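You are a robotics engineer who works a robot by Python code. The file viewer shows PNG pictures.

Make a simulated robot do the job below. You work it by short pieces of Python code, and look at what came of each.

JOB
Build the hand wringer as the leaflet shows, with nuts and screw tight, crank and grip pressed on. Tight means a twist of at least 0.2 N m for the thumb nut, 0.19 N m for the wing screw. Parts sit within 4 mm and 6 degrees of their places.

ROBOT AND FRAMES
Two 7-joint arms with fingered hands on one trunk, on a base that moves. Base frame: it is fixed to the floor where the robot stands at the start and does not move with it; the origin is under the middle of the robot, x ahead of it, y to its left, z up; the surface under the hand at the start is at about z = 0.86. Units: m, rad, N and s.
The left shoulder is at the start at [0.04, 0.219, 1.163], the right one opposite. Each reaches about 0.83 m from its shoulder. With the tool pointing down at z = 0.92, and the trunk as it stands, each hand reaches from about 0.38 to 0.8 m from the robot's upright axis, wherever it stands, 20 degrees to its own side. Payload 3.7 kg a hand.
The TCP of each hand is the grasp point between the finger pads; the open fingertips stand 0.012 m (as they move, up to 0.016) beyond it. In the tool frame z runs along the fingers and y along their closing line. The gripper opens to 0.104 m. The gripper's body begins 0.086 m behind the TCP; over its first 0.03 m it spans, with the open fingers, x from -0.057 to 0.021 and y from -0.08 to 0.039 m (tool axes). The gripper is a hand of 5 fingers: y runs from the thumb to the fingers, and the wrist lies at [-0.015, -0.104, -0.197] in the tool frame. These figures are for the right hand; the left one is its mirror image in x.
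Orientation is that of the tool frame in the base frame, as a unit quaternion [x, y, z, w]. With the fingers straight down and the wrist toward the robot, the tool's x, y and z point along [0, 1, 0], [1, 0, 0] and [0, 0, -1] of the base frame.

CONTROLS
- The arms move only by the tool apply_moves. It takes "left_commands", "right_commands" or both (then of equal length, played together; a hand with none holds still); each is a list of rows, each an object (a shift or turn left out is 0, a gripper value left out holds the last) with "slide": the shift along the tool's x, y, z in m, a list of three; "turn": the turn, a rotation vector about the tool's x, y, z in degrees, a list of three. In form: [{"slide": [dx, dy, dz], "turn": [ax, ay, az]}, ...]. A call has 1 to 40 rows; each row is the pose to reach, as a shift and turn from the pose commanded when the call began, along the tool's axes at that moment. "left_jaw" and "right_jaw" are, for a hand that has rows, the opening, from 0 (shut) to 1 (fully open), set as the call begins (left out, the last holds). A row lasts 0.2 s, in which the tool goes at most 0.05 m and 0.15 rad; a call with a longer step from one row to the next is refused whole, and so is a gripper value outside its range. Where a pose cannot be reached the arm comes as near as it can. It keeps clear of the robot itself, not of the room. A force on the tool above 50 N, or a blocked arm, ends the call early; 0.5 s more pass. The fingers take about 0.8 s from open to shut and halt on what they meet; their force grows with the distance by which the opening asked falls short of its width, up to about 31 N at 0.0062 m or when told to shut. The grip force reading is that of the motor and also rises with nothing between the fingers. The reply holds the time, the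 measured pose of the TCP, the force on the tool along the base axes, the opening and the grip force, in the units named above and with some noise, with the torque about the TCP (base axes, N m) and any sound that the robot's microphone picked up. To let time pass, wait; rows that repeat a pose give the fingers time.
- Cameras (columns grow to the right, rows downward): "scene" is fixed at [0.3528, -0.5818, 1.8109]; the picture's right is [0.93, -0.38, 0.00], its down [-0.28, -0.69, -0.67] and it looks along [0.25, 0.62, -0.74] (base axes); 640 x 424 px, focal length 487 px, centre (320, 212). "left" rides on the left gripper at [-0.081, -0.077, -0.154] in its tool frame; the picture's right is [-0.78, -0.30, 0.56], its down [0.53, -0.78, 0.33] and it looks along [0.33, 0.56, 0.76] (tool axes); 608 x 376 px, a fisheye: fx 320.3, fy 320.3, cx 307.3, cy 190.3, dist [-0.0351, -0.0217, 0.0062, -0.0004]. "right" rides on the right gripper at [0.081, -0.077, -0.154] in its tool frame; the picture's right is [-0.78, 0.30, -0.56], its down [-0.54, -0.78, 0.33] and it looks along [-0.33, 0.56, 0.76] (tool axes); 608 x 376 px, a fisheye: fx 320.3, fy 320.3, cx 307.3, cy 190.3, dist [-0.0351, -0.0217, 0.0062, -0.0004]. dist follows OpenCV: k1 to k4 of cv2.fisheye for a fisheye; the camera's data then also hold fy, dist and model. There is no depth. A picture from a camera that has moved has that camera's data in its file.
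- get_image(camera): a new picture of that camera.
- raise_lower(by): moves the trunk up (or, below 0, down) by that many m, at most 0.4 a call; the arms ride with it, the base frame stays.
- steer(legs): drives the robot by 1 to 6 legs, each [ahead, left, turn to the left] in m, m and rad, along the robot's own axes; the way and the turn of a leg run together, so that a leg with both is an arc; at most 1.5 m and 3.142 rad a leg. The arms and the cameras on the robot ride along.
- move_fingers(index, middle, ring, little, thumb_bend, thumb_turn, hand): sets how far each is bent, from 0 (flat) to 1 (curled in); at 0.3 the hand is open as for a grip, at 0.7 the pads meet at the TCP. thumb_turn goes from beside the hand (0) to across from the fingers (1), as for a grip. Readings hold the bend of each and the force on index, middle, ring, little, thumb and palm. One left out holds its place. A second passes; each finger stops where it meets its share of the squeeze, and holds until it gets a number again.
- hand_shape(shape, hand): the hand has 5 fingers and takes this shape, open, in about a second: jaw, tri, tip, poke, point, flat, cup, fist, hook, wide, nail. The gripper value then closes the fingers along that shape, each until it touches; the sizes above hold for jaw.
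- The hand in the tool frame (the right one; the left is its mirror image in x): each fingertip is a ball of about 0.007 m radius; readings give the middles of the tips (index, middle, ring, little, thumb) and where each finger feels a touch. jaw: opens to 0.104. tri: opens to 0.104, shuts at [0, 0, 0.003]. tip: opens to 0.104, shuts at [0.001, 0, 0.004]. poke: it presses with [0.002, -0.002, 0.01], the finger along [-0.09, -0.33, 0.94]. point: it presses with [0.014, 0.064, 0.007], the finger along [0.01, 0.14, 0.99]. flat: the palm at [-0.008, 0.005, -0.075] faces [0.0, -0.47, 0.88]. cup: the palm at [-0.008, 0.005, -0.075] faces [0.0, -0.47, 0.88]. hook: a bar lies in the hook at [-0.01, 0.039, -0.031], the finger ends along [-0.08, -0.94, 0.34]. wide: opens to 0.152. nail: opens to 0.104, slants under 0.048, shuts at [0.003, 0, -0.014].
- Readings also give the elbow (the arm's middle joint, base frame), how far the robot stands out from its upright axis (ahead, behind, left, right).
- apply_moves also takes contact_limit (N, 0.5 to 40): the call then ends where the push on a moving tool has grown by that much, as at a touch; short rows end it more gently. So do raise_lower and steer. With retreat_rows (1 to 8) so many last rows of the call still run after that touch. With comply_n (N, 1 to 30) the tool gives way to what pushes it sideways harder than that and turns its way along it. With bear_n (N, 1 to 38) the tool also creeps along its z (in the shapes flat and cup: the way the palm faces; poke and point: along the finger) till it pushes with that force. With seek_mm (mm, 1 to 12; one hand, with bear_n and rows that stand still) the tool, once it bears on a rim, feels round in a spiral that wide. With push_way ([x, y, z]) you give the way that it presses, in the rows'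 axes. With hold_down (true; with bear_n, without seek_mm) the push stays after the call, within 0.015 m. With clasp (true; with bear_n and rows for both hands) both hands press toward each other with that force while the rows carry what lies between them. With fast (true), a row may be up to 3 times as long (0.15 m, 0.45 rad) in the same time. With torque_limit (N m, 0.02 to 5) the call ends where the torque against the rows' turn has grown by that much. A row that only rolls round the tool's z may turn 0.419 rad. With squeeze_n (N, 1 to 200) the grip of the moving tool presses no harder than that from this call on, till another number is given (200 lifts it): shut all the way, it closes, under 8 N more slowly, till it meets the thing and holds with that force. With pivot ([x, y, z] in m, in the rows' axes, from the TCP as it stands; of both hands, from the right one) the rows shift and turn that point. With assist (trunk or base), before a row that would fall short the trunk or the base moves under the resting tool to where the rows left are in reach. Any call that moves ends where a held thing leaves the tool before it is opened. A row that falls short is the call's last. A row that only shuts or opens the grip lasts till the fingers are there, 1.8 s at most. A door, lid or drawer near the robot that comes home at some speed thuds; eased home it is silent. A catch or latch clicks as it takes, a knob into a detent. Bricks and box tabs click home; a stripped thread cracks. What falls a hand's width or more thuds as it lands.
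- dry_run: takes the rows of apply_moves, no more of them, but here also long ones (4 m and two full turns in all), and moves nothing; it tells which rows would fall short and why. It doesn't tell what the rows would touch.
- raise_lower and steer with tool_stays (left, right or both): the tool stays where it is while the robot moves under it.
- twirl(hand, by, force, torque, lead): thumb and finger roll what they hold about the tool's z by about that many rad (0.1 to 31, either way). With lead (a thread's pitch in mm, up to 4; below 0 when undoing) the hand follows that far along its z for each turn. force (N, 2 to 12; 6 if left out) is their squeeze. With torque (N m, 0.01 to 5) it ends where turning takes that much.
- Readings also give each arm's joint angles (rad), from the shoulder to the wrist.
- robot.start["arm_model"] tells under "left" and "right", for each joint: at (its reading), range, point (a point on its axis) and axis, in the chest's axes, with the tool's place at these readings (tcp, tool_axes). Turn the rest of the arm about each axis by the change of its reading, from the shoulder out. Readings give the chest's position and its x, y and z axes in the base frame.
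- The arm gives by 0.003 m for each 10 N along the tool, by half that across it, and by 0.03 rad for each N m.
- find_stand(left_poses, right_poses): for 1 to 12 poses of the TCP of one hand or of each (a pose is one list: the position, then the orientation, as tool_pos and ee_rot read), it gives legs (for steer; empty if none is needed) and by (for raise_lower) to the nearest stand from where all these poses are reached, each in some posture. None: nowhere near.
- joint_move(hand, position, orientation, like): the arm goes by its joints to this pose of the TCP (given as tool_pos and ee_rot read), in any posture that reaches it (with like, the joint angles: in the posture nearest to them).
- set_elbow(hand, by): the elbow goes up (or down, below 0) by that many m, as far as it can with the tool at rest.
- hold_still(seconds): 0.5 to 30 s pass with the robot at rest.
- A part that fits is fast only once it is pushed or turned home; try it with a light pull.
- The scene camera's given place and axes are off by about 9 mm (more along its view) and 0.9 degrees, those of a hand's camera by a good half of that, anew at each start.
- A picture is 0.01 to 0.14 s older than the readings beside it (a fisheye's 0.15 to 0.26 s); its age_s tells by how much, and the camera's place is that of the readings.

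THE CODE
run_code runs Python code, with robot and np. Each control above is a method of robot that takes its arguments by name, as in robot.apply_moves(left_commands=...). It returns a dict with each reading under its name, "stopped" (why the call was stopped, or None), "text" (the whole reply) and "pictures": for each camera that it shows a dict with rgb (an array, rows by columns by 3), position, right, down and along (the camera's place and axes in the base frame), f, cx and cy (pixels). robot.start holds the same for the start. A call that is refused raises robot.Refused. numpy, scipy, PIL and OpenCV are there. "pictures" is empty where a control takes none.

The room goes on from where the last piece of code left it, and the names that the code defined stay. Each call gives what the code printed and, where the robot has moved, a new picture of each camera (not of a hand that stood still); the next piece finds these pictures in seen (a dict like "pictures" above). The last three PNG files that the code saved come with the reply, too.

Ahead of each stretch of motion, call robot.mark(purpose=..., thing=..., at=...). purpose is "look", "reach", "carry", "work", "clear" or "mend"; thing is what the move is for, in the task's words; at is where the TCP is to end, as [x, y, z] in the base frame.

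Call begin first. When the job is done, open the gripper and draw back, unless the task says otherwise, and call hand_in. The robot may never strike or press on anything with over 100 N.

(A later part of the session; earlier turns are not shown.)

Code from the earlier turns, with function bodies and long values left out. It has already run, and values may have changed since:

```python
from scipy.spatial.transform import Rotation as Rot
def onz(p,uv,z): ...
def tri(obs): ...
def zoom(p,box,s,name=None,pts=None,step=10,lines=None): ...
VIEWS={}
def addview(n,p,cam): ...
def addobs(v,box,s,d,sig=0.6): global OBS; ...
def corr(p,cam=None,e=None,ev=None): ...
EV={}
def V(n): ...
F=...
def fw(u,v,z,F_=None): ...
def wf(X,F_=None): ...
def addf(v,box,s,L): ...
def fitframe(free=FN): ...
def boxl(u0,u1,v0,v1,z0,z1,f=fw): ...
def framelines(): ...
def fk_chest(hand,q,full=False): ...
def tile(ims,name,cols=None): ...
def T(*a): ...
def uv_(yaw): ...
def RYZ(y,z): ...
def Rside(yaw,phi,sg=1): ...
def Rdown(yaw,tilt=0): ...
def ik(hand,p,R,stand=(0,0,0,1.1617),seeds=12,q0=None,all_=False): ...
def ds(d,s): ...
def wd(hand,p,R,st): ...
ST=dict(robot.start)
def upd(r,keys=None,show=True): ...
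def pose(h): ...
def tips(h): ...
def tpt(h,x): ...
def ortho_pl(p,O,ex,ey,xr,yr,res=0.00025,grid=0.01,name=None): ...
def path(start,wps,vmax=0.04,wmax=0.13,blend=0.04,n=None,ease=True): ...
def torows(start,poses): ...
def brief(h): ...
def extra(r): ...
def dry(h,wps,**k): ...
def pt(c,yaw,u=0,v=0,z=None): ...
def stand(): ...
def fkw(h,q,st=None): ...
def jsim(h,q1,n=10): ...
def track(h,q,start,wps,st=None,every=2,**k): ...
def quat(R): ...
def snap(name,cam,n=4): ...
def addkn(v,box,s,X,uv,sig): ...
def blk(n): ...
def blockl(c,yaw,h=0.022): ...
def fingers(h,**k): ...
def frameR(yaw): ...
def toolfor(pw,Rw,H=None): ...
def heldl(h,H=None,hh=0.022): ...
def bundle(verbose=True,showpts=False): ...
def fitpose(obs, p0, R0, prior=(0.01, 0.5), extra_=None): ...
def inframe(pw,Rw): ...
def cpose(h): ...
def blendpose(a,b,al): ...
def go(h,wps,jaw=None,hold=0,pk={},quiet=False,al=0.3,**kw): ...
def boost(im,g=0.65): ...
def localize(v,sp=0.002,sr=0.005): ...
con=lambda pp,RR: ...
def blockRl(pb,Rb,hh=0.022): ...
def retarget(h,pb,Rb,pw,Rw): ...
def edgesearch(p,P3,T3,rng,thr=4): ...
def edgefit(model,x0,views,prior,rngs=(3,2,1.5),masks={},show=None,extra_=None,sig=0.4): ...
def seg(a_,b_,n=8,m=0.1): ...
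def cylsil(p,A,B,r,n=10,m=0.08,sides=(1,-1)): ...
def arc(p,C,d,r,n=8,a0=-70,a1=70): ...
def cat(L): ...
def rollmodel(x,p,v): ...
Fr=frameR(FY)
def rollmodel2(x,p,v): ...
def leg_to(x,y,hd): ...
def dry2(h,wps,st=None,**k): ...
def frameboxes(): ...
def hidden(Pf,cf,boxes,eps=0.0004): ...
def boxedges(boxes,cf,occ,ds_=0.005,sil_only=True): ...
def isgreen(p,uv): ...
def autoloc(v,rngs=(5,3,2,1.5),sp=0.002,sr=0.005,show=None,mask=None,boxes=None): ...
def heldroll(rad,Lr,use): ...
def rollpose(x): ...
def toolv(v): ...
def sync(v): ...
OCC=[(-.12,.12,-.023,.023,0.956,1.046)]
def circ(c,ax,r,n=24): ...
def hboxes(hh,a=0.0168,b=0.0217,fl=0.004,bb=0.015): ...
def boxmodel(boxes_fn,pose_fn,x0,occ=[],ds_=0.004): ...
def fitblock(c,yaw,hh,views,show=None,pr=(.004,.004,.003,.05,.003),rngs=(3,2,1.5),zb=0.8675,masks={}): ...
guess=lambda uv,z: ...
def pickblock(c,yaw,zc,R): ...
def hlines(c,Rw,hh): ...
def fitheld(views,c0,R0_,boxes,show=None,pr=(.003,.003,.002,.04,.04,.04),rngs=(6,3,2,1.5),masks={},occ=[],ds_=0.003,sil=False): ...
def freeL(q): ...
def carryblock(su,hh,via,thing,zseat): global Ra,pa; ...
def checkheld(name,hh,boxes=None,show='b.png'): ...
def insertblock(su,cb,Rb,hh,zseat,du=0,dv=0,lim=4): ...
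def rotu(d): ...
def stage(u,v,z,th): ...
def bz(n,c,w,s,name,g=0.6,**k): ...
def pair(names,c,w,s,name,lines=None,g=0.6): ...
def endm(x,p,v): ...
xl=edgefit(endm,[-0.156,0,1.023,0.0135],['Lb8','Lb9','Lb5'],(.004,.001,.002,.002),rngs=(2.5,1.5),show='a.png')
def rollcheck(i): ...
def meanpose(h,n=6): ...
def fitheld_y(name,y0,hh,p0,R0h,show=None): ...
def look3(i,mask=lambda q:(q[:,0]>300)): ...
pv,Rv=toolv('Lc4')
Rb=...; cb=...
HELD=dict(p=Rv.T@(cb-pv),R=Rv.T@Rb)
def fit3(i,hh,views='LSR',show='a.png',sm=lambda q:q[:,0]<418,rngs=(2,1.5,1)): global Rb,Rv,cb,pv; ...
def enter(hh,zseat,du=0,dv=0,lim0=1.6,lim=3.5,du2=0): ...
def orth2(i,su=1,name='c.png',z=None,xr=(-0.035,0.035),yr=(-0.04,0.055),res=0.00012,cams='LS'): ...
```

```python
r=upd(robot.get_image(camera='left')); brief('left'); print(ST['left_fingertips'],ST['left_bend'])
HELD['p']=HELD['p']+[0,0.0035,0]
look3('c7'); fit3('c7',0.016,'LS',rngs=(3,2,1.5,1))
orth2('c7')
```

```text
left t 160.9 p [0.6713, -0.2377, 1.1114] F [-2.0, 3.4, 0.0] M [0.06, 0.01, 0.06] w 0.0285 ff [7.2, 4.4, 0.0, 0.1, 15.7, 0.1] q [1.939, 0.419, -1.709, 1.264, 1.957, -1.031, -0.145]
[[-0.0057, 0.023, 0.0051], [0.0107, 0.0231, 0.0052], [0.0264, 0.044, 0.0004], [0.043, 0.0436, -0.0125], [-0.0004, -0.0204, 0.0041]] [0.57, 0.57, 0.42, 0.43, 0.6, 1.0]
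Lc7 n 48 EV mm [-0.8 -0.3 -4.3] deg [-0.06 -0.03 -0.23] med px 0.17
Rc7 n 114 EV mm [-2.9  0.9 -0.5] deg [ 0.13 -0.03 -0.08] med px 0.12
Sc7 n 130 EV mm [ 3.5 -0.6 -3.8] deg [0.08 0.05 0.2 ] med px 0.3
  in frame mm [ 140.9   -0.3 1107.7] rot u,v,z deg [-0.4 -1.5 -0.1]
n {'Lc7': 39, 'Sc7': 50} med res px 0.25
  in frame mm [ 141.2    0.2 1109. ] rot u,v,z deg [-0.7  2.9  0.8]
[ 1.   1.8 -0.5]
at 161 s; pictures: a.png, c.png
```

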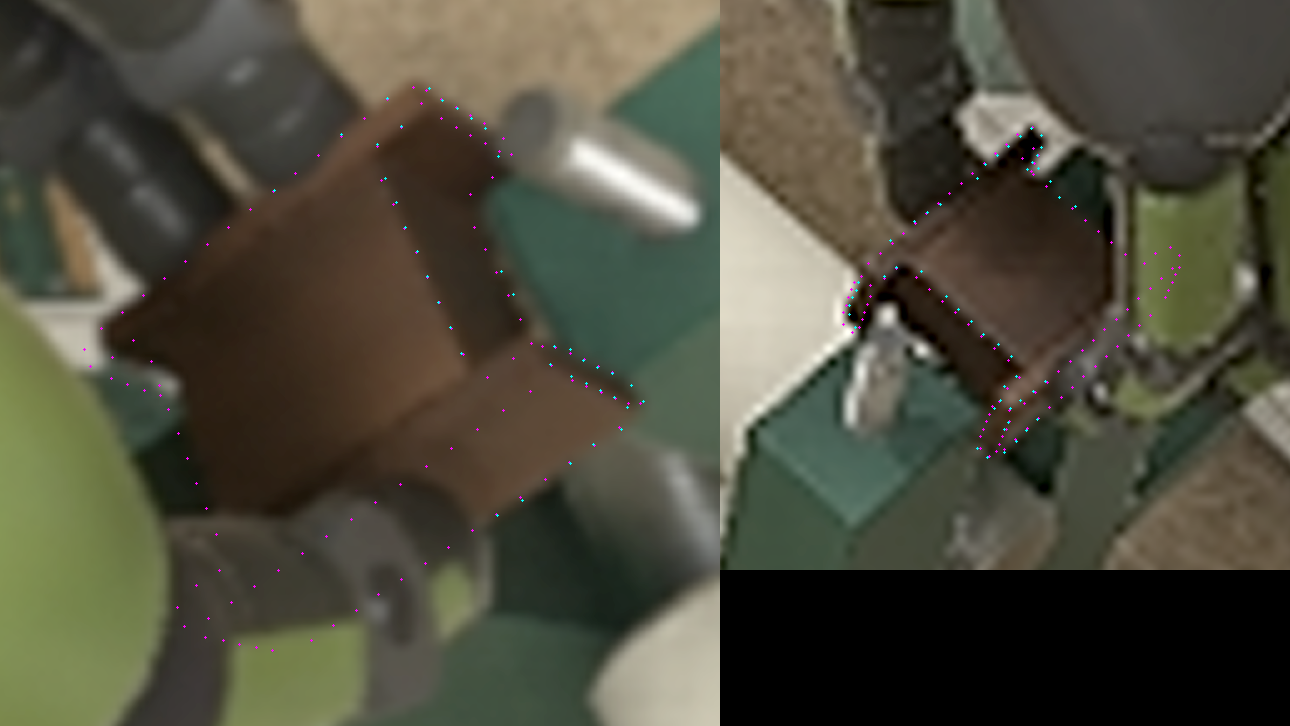

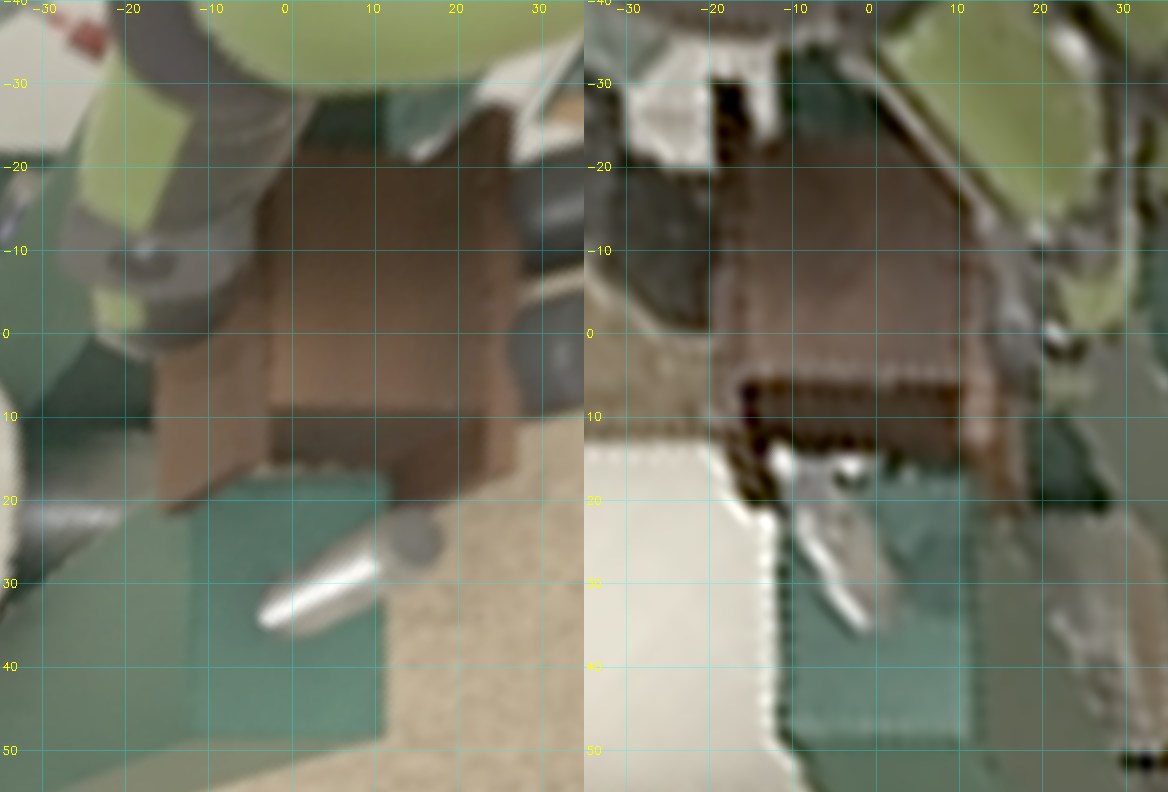

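```python
p,R=cpose('left'); z0=ST['left_tool_pos'][2]; zb=wf(cb)[2]-0.016
p1=p-0.0008*Fr[:,0]-[0,0,0.006]; p2=p-0.0005*Fr[:,0]-[0,0,zb-1.036]
r=go('left',[(p1,R),(p2,R)],pk=dict(vmax=0.004,blend=0),contact_limit=5,al=0)
print('block bottom z',round(zb+ST['left_tool_pos'][2]-z0,4),'F',np.round(Fr.T@np.array(ST['left_contact_force']),1),'tcp',np.round(wf(pose('left')[0])*1000,1))
```

```text
STOPPED: stopped in row 15 (left hand): the force on the tool changed by as much as was asked; the commanded pose now lies on the row's line, as far along as the tool got
  >> left_touch: [[-0.0061, 0.0179, 0.0043], [0.0114, 0.017, 0.0048], -, -, [0.0014, -0.0146, 0.004]] | left joints allow a turn about the tool's z of: [1.047, -2.618] | stopped in row 15 (left hand): the force on the tool changed by as much as was asked; the commanded pose now lies on the row's line, as far along as the tool got
left t 164.5 p [0.672, -0.2367, 1.0628] F [-1.8, 3.4, 1.3] M [0.01, -0.02, 0.05] w 0.0285 ff [7.0, 4.4, 0.0, 0.1, 16.3, 0.0] q [1.862, 0.445, -1.73, 1.335, 1.878, -0.946, -0.108]
  err mm [0.9 0.5 8.4] deg [ 0.13 -0.1   0.12]
block bottom z 1.0444 F [-3.8 -0.6  1.3] tcp [ 140.1    1.2 1062.8]
at 164 s; pictures: scene, left
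```

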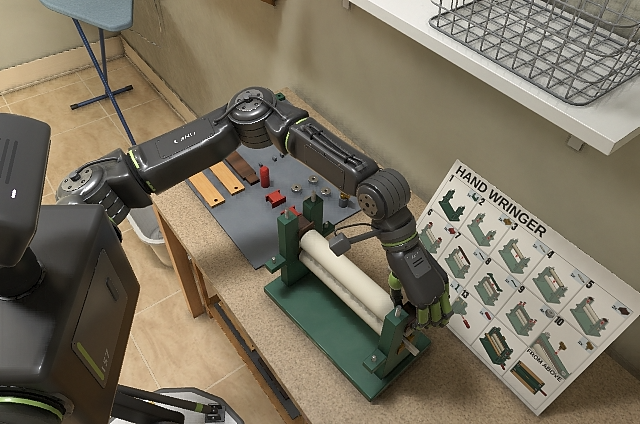

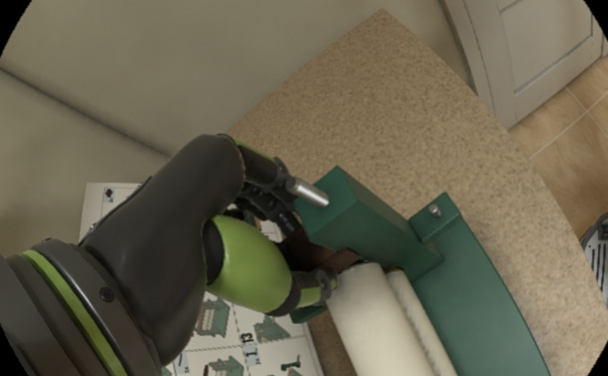

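```python
HELD=dict(p=Rv.T@(cb-pv),R=Rv.T@Rb)
look3('c8')
pv,Rv=toolv('Lc8'); cb,Rb=pv+Rv@HELD['p'],Rv@HELD['R']; inframe(cb,Rb)
Lr=circ(fw(0.123,0,1.0232),Fr[:,0],0.0225)
bz('Lc8',fw(0.125,0,1.045),40,12,'a.png'); bz('Lc8',fw(0.125,0,1.045),40,12,'b.png',lines=Lr+hlines(cb,Rb,0.016)+framelines())
bz('Rc8',fw(0.15,0,1.045),25,16,'c.png',lines=hlines(cb,Rb,0.016)[12:])
xr=edgefit(endm,[0.156,0,1.023,xl[3]],['Rc8'],(.004,.0007,.001,.0005),rngs=(2.5,1.5)); print(xr*1000)
print(np.round([wf(pv+Rv@np.array(t))*1000 for t in ST['left_fingertips']],1))
```

```text
Lc8 n 35 EV mm [-0.8 -3.2 -3.9] deg [ 0.29 -0.11 -0.09] med px 0.17
Rc8 n 102 EV mm [-1.9  0.5  0.3] deg [ 0.07  0.02 -0.01] med px 0.14
Sc8 n 132 EV mm [ 3.4 -0.2 -3.4] deg [0.05 0.03 0.24] med px 0.31
  in frame mm [ 141.6   -0.  1060.1] rot u,v,z deg [-0.5  3.3  1. ]
n {'Rc8': 24} med res px 0.09
[ 156.5609   -0.0307 1022.5627   13.6206]
[[ 162.1   -9.2 1055.3]
 [ 162.4    8.7 1055.8]
 [ 185.7   21.9 1059.9]
 [ 186.6   38.2 1073.2]
 [ 119.4    0.4 1055.4]]
at 164 s; pictures: a.png, b.png, c.png
```

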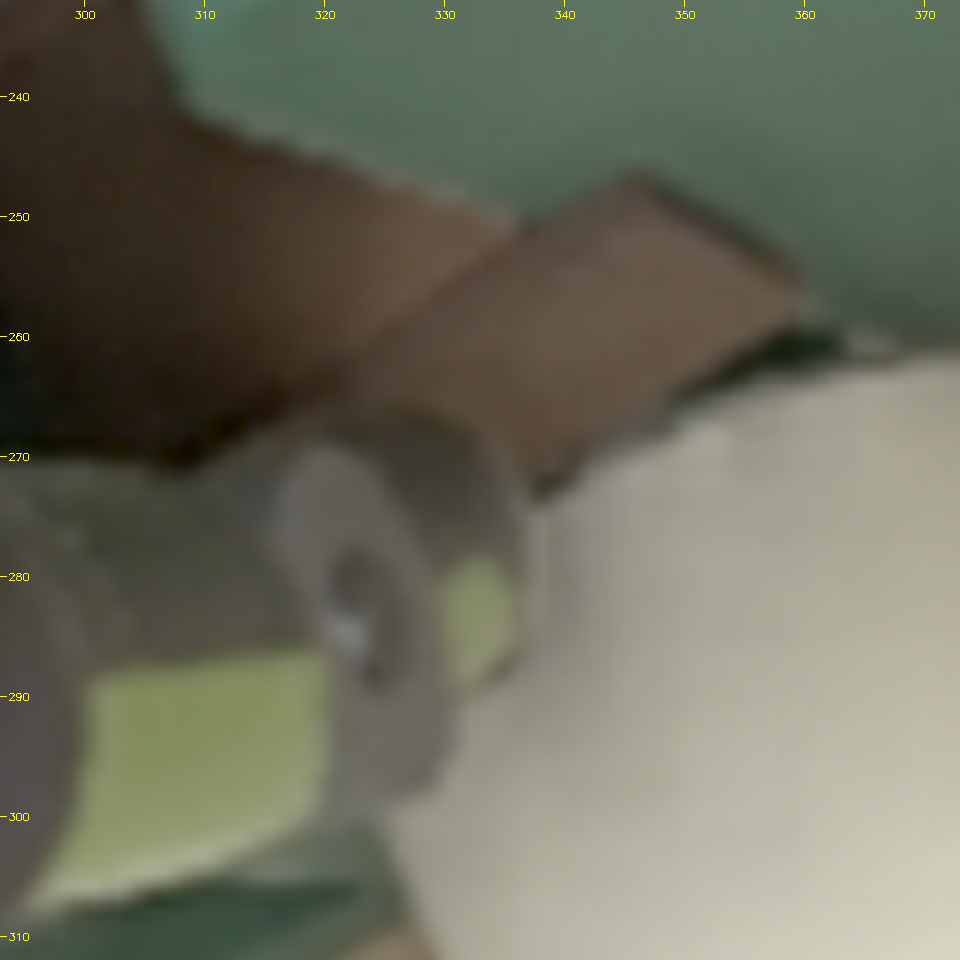

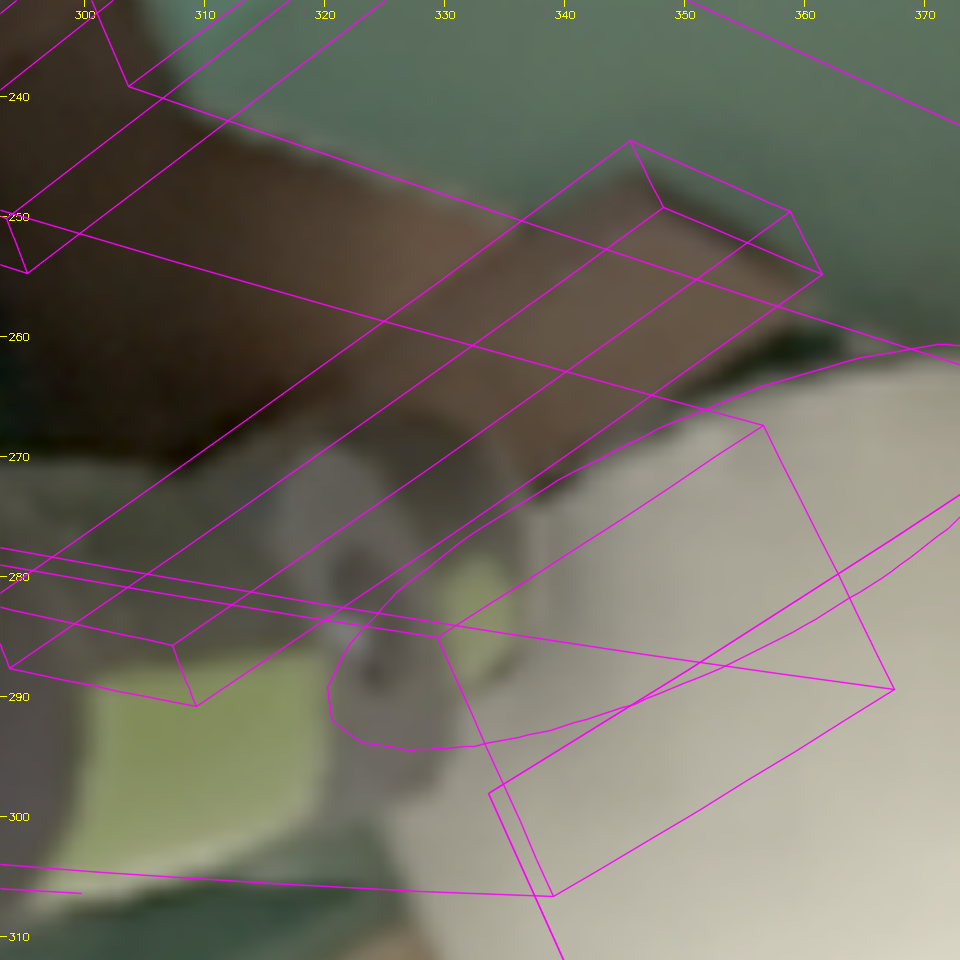

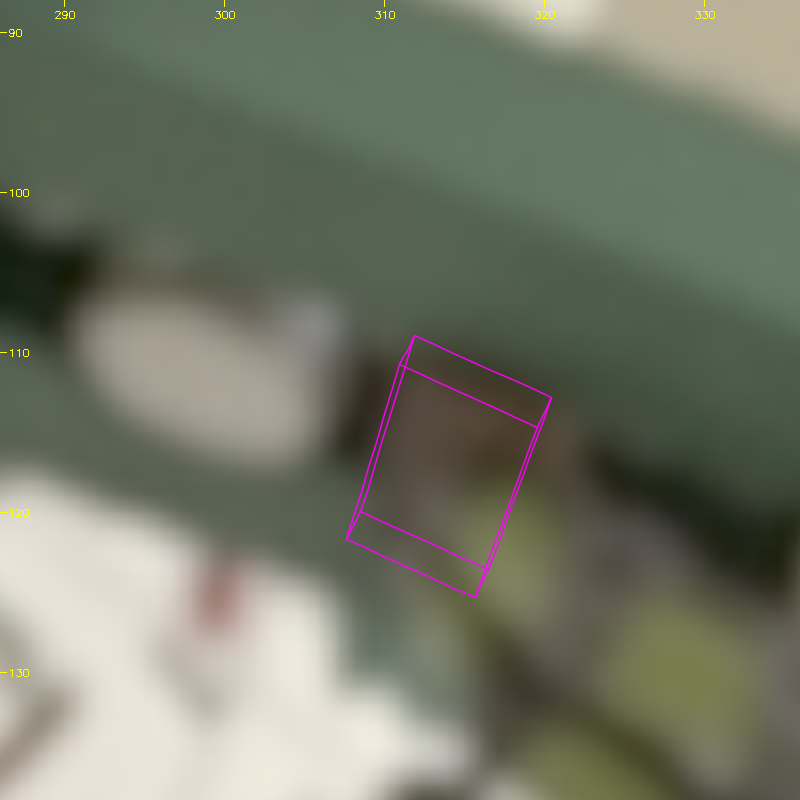

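```python
p,R=cpose('left')
robot.mark(purpose='carry',thing='second brown block into right slot',at=[float(t) for t in p])
fingers('left',index=0.5,middle=0.5)
snap('Lc9','left',2); EV['Lc9']=EV['Lc8'].copy(); bz('Lc9',fw(0.125,0,1.045),40,12,'a.png')
```

```text
>> left_mean force: [-1.45, 3.3, 0.42] | left_touch: [-, -, -, -, [0.0008, -0.017, 0.0039]] | right_mean force: [-0.24, 0.41, 0.01]
tips [[-0.0051, 0.0319, 0.0037], [0.0106, 0.0324, 0.0042], [0.0264, 0.044, 0.0004], [0.043, 0.0436, -0.0125], [-0.0001, -0.023, 0.0039]] bend [0.5, 0.5, 0.42, 0.43, 0.62, 1.0] w 0.0414 ff [0.1, 0.0, 0.0, 0.0, 2.2, 0.0] F [-0.9, 2.0, 0.2]
at 166 s; pictures: scene, left, a.png
```

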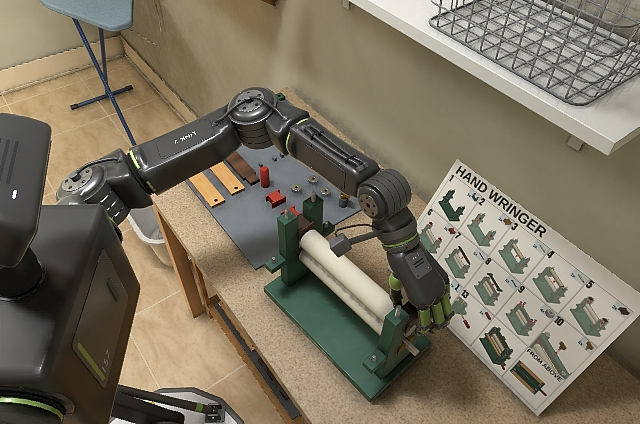

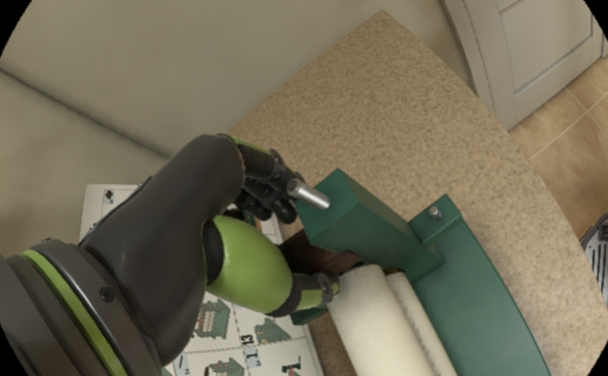

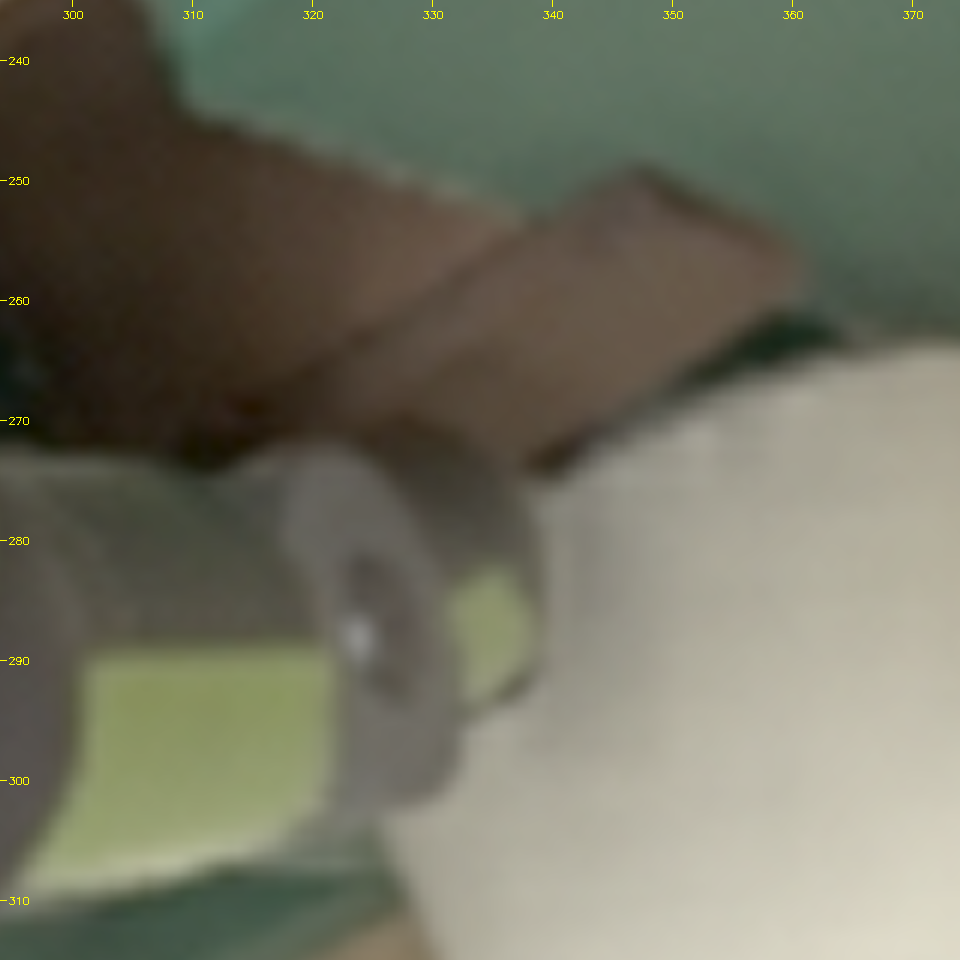

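```python
robot.mark(purpose='clear',thing='second brown block',at=[float(t) for t in p+[0,0,0.09]])
fingers('left',thumb_bend=0.56)
look3('c10')
Lh=hlines(fw(F['uc'],0,1.053),Fr,0.016)
bz('Lc10',fw(0.125,0,1.045),40,12,'a.png',lines=Lh); bz('Rc10',fw(0.15,0,1.045),25,16,'c.png',lines=Lh[12:])
```

```text
>> left_mean force: [-0.02, 0.54, 0.14] | right_mean force: [-0.02, 0.06, -0.05]
tips [[-0.0055, 0.0329, 0.0039], [0.0111, 0.0327, 0.0044], [0.0264, 0.044, 0.0004], [0.043, 0.0436, -0.0125], [0.0004, -0.0274, 0.0024]] bend [0.5, 0.5, 0.42, 0.43, 0.49, 1.0] w 0.046 ff [0.0, 0.0, 0.1, 0.1, 0.0, 0.0] F [-0.1, 0.1, 0.3]
Lc10 n 30 EV mm [-1.3  0.7 -0.5] deg [-0.14  0.   -0.1 ] med px 0.2
Rc10 n 105 EV mm [-1.8  1.2  0.1] deg [ 0.09 -0.01 -0.01] med px 0.14
Sc10 n 130 EV mm [ 3.8 -0.4 -3.8] deg [0.07 0.03 0.28] med px 0.32
at 167 s; pictures: scene, left, a.png, c.png
```

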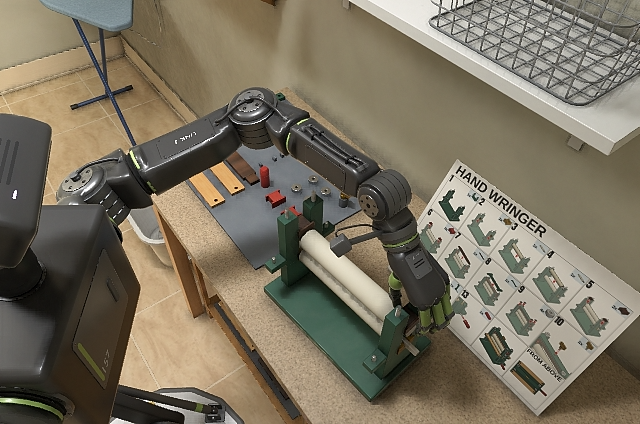

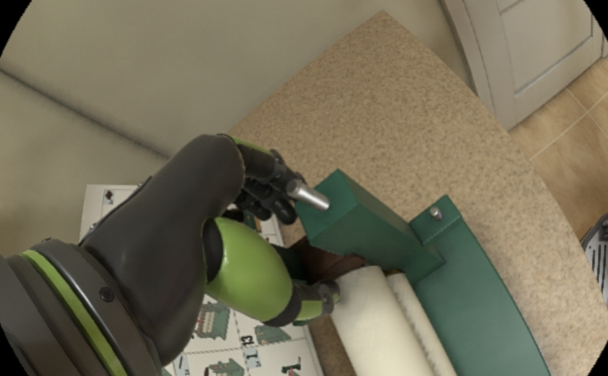

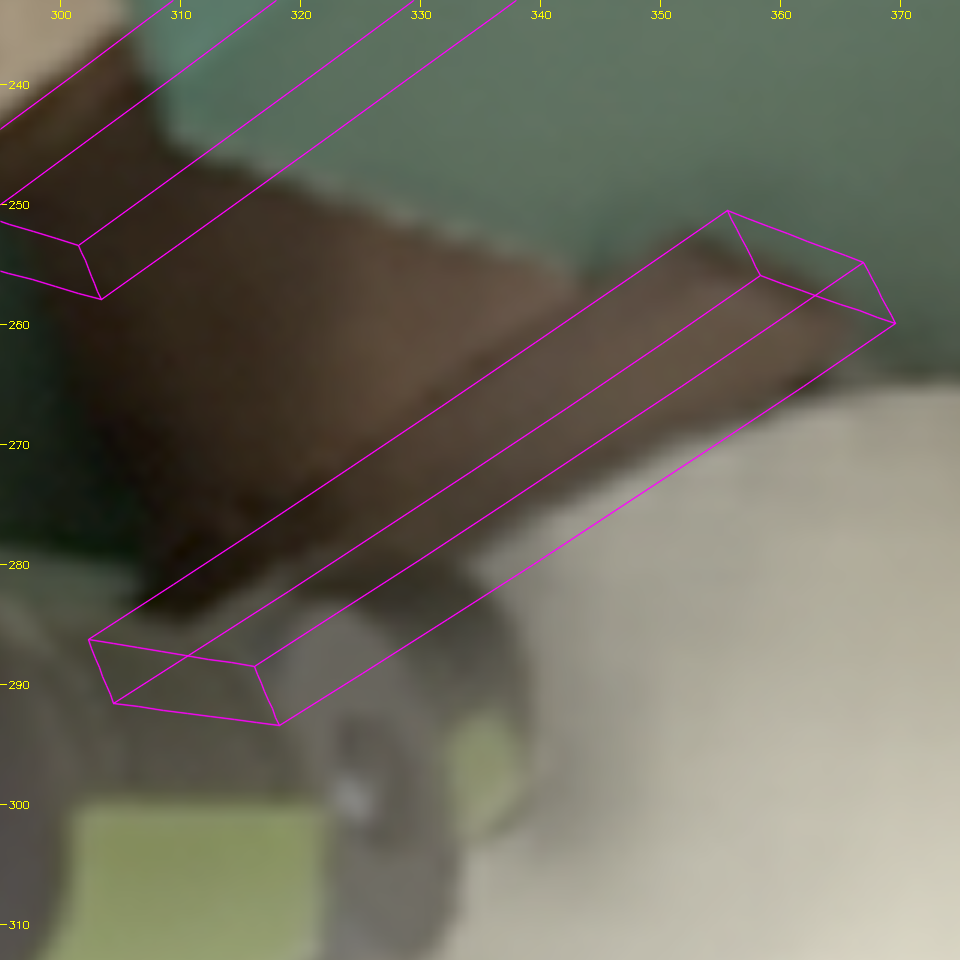

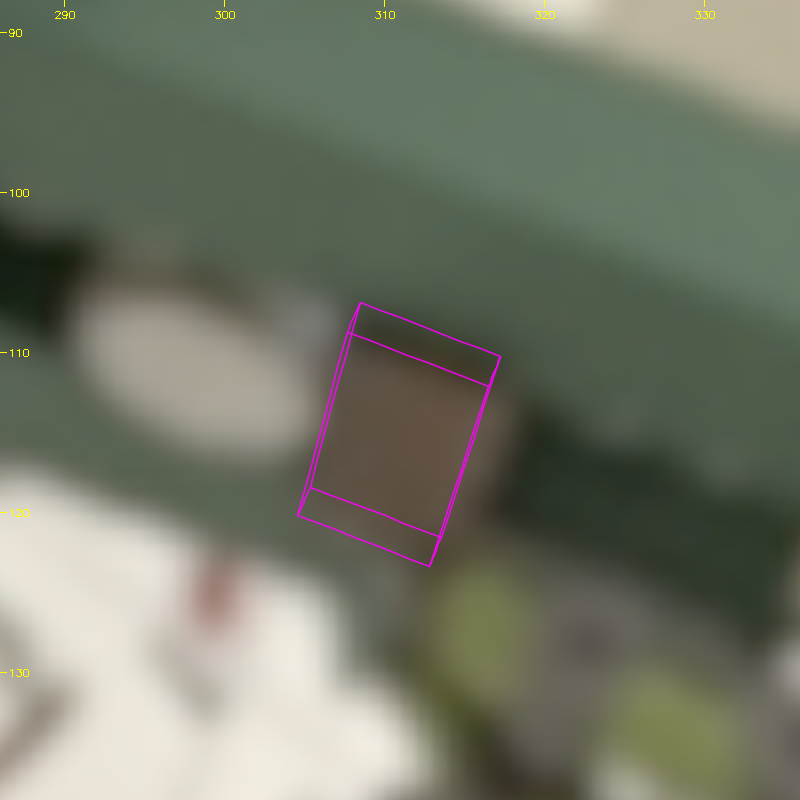

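```python
RD2c=np.array([0.6214,0.1997,0.8858]); RD1c=np.array([0.605,0.2677,0.8858])
p,R=cpose('left'); R2=Rside(13.6,90,1); hov=RD2c+[0,0,0.05]-R2@np.array([0.002,0,0])
for via in [(0.70,0.12,1.16),(0.72,0.17,1.15)]:
    wps=[(p+[0,0,0.105],R),(fw(-0.05,0.04,1.17),R),(np.array(via),R2),(hov+[0.02,0,0.09],R2),(hov,R2)]
    d=dry2('left',wps+[(hov-[0,0,0.052],R2)],blend=0.05,vmax=0.045); print(d)
    if 'every' in d: break
if 'every' in d:
    robot.mark(purpose='reach',thing='first red block',at=[float(t) for t in hov-[0,0,0.05]])
    r=go('left',wps,pk=dict(blend=0.05,vmax=0.045),hold=1,jaw=0.46)
    snap('Ld1','left'); snap('Sd1','scene',6); EV['Sd1']=EV['S14'].copy(); snap('Rd1','right',6); EV['Rd1']=EV['Rb11'].copy(); autoloc('Rd1')
    xb=fitblock(RD2c,13.6,0.0178,['Ld1'],show='a.png',pr=(.005,.005,.002,.08,.001),rngs=(6,4,2,1.5))
    occ_=[(b_[0]-F['uc'],b_[1]-F['uc'],b_[2],b_[3],b_[4]-1.053,b_[5]-1.053) for b_ in frameboxes()+OCC]
    cbs,Rbs=fitheld(['Sd1','Rd1'],fw(F['uc'],0,1.054),Fr,hboxes(0.016),'b.png',pr=(.001,.001,.003,.06,.04,.02),rngs=(1.5,1),occ=occ_); inframe(cbs,Rbs)
```

```text
every row is in reach
  >> left joints allow a turn about the tool's z of: [2.443, -3.316]
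left t 171.3 p [0.6212, 0.197, 0.9353] F [0.0, 0.3, -0.7] M [-0.01, 0.0, -0.02] w 0.0474 ff [0.0, 0.0, 0.0, 0.0, 0.0, 0.0] q [1.644, 1.625, -1.742, 1.765, 2.086, -1.068, -1.0]
  err mm [ 1.7 -2.2 -0.5] deg [-0.35  0.07  0.18]
Rd1 n 122 EV mm [-3.   0.1  0.2] deg [ 0.12 -0.04 -0.12] med px 0.14
n {'Ld1': 51} med res px 0.32
[623.3 197.3 886.3] yaw 13.4 h 20.0
n {'Sd1': 60, 'Rd1': 19} med res px 0.21
  in frame mm [ 139.3    1.1 1051.9] rot u,v,z deg [-1.  -3.   0.7]
at 171 s; pictures: scene, left, a.png, b.png
```

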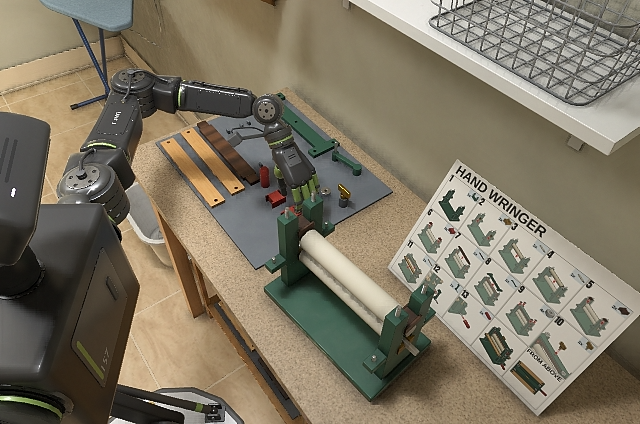

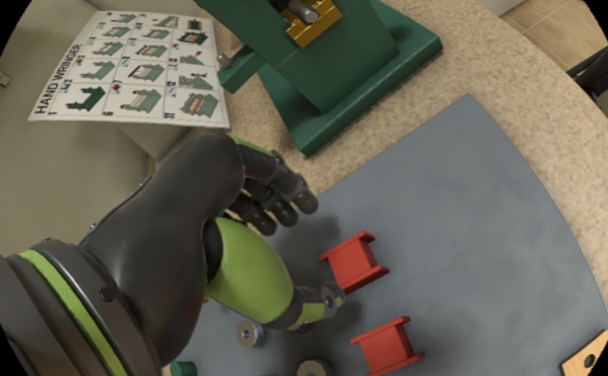

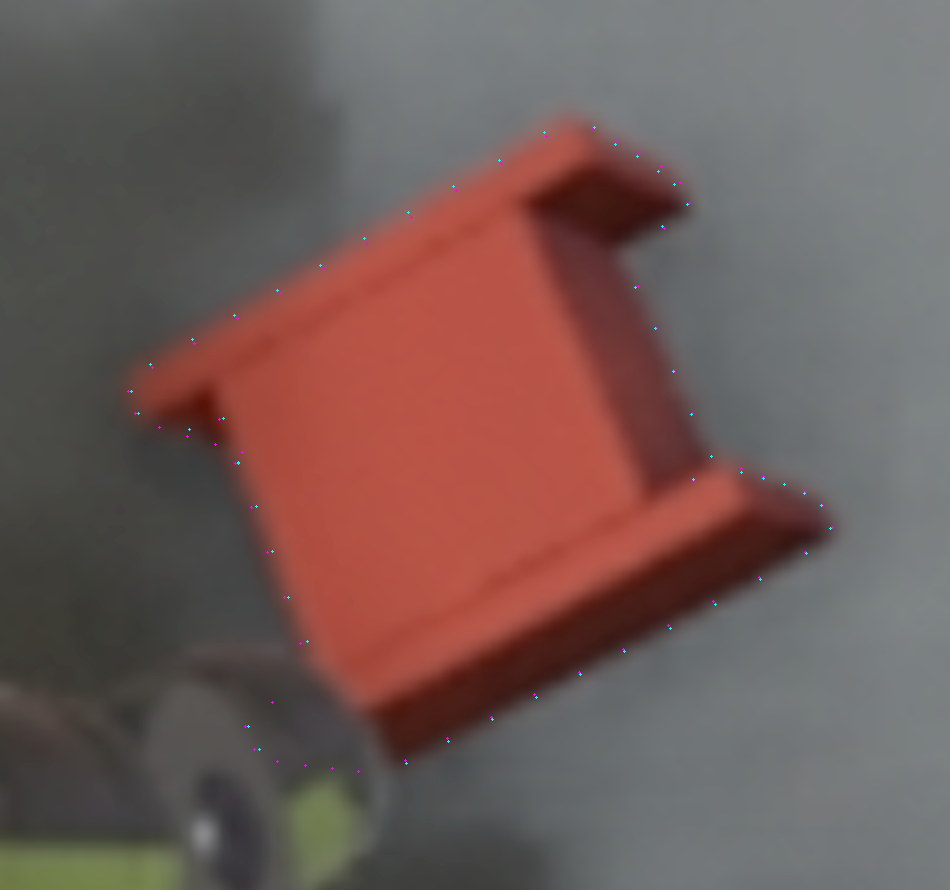

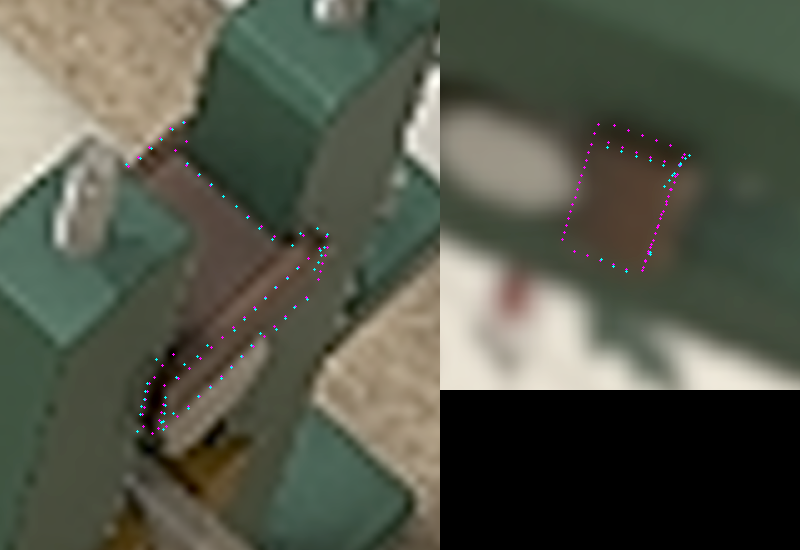

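```python
def pick2(name,xb,zt_,R2,thing,hh,dzc=0.0):
    pv,Rv=toolv(name); g_=np.array([xb[0],xb[1],zt_])-R2@np.array([0.002,0,0])
    pt_,Rt_=retarget('left',pv,Rv,g_,R2); pt_=0.5*(pt_+g_)+[0,0,dzc]
    robot.mark(purpose='reach',thing=thing,at=[float(t) for t in g_])
    r=go('left',[(pt_,Rt_)],pk=dict(vmax=0.016),al=0)
    fingers('left',index=0.615,middle=0.615,ring=0.42,little=0.42,thumb_bend=0.64)
def heldfit(name,hh,c0,show='a.png'):
    global HELD
    snap(name,'left'); pv,Rv=toolv(name)
    tp=np.array(ST['left_fingertips']); y0=0.5*(0.5*(tp[0,1]+tp[1,1])+tp[4,1])+0.0005
    R0h=Rot.from_euler('z',-4.5,degrees=True).as_matrix()@np.array([[0,1,0],[1,0,0],[0,0,-1.]])
    best=None
    l0=Rv.T@(c0-pv); l0[1]=y0
    c,Rb=fitheld([name],pv+Rv@l0,Rv@R0h,hboxes(hh),show,masks={name:freeL},pr=(.002,.0007,.002,.03,.03,.03),rngs=(4,3,2,1.5))
    HELD=dict(p=Rv.T@(c-pv),R=Rv.T@Rb); print('y0',y0,HELD)
pick2('Ld1',xb,0.8835,Rside(13.4,90,1),'first red block',0.0195)
heldfit('Ld2',0.0195,xb[:3]+[0,0,0.002])
```

```text
>> left_touch: [-, [0.007, 0.0302, 0.0126], -, -, [-0.004, -0.0367, 0.0117]] | left joints allow a turn about the tool's z of: [2.443, -3.316]
left t 172.7 p [0.6218, 0.1955, 0.88] F [0.5, 0.2, 2.2] M [-0.04, -0.02, 0.02] w 0.0474 ff [0.3, 0.5, 0.0, 0.0, 0.5, 0.0] q [1.538, 1.583, -1.82, 1.724, 2.133, -0.918, -1.122]
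  err mm [ 1.  -1.9 -2.7] deg [-0.51 -0.04 -0.21]
  >> left_mean force: [0.04, 0.74, 2.53] | left_touch: [[-0.0059, 0.0166, 0.0054], [0.0105, 0.0166, 0.0051], -, -, [-0.0006, -0.0166, 0.0061]] | right_mean force: [0.02, 0.06, 0.06]
tips [[-0.006, 0.0217, 0.0051], [0.0112, 0.0211, 0.0046], [0.0291, 0.0435, 0.0003], [0.0426, 0.0448, -0.0137], [-0.001, -0.021, 0.0053]] bend [0.57, 0.58, 0.42, 0.42, 0.64, 1.0] w 0.0286 ff [6.9, 5.0, 0.0, 0.0, 12.5, 0.0] F [-0.2, -1.0, 2.1]
n {'Ld2': 30} med res px 0.14
y0 0.0007000000000000005 {'p': array([-0.0001,  0.0007, -0.0056]), 'R': array([[ 0.0724,  0.9974,  0.0018],
       [ 0.9971, -0.0725,  0.0238],
       [ 0.0239,  0.0001, -0.9997]])}
at 174 s; pictures: scene, left, a.png
```

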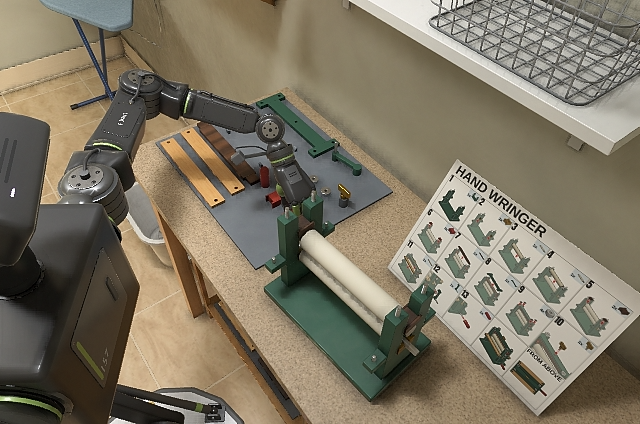

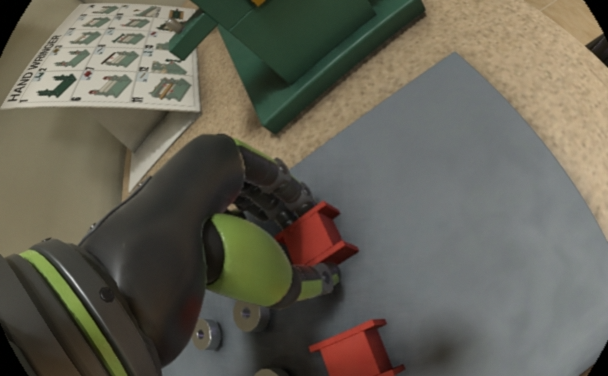

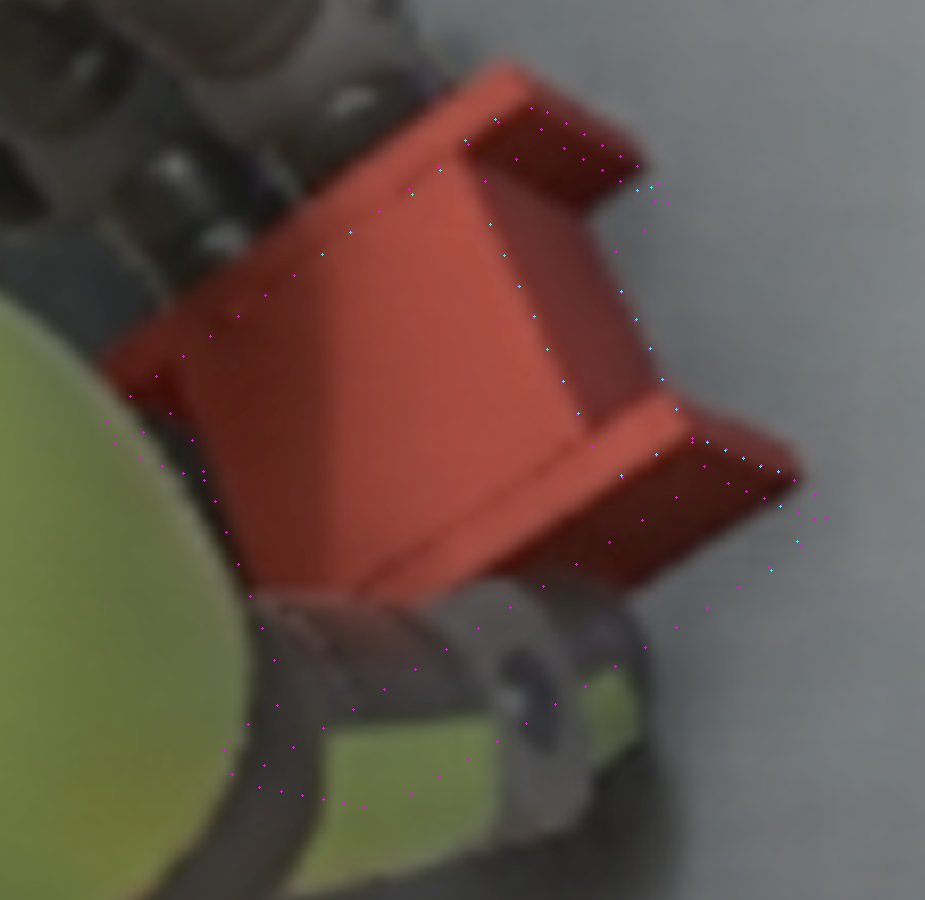

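```python
pv,Rv=toolv('Ld2')
c,Rb=fitheld(['Ld2'],pv+Rv@(HELD['p']+[0,0.003,-0.001]),Rv@HELD['R'],hboxes(0.0195),'a.png',masks={'Ld2':freeL},pr=(.003,.003,.003,.03,.03,.03),rngs=(2,1.5,1))
HELD=dict(p=Rv.T@(c-pv),R=Rv.T@Rb); print(HELD,c)
hr=0.0195
p,R=cpose('left'); pa,Ra=toolfor(fw(-F['uc'],0.0005,F['zt']+0.008+hr),Fr)
for via in [[(0.66,0.2,1.05),(0.65,0.13,1.165)],[(0.70,0.22,1.05),(0.70,0.14,1.165)]]:
    wps=[(p+[0,0,0.07],R)]+[(np.array(w),Ra) for w in via]+[(pa+[0,0,0.045],Ra),(pa,Ra)]
    d=dry2('left',wps+[(pa-[0,0,0.05],Ra)],blend=0.04,vmax=0.04); print(d)
    if 'every' in d: break
```

```text
n {'Ld2': 63} med res px 0.18
{'p': array([ 0.0001,  0.0045, -0.0059]), 'R': array([[ 0.0615,  0.998 , -0.0106],
       [ 0.9981, -0.0615,  0.007 ],
       [ 0.0063, -0.011 , -0.9999]])} [0.6225 0.1909 0.8882]
every row is in reach
at 174 s; pictures: scene, a.png
```

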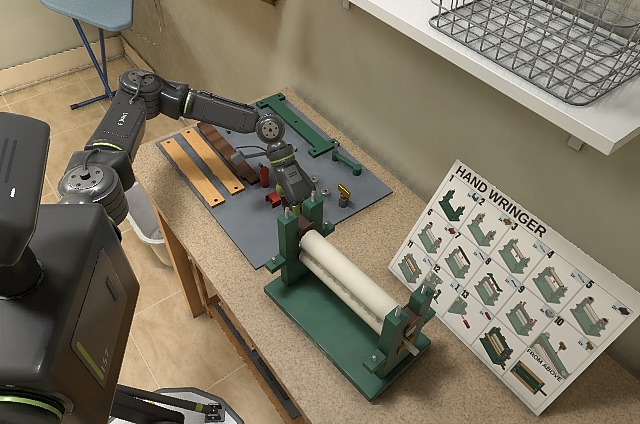

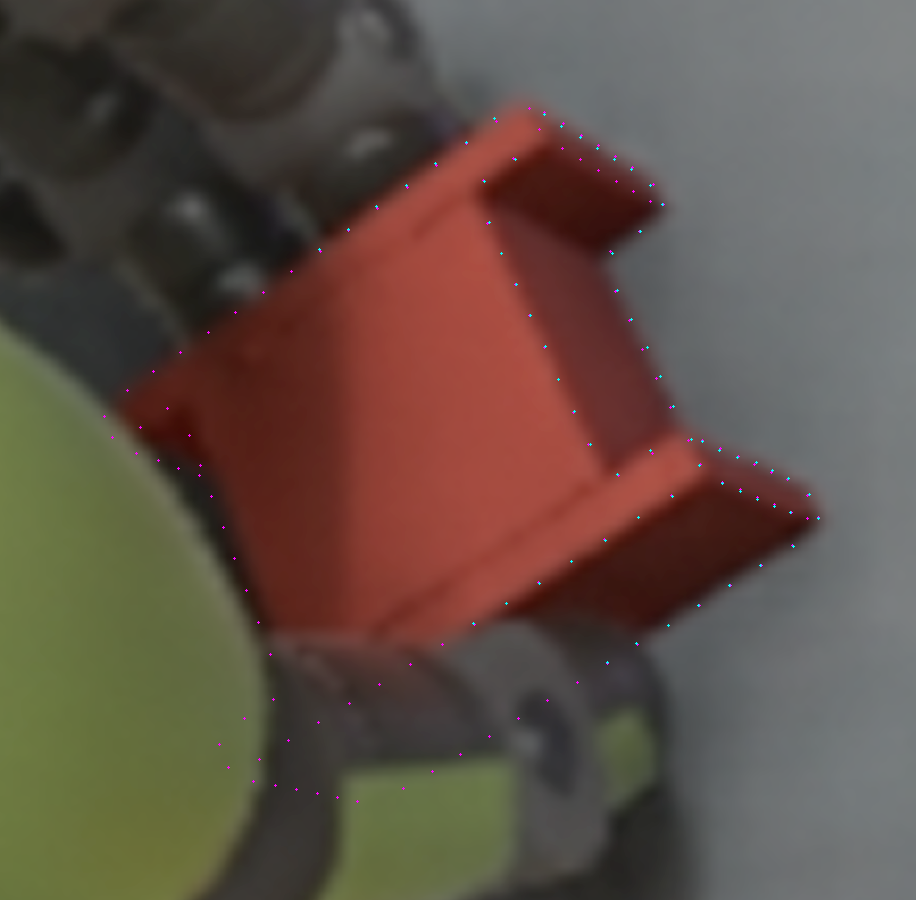

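```python
ims=[]
for n in ['Lb10','Ld2']:
    vv=dict(V(n)); vv['rgb']=boost(vv['rgb'],0.5); pv,Rv=toolv(n); p0,R0_=VIEWS[n]['tool']['left']
    loc=(VIEWS[n]['tips']['left']-p0)@R0_; L=[]
    for t in loc:
        w=pv+Rv@t; d=w-vv['position']; L+=circ(w,d/np.linalg.norm(d),0.007)
    ims.append(zoom(vv,(235,165,365,340),5.5,lines=L))
tile(ims,'a.png')
```

```text
at 174 s; pictures: a.png
```

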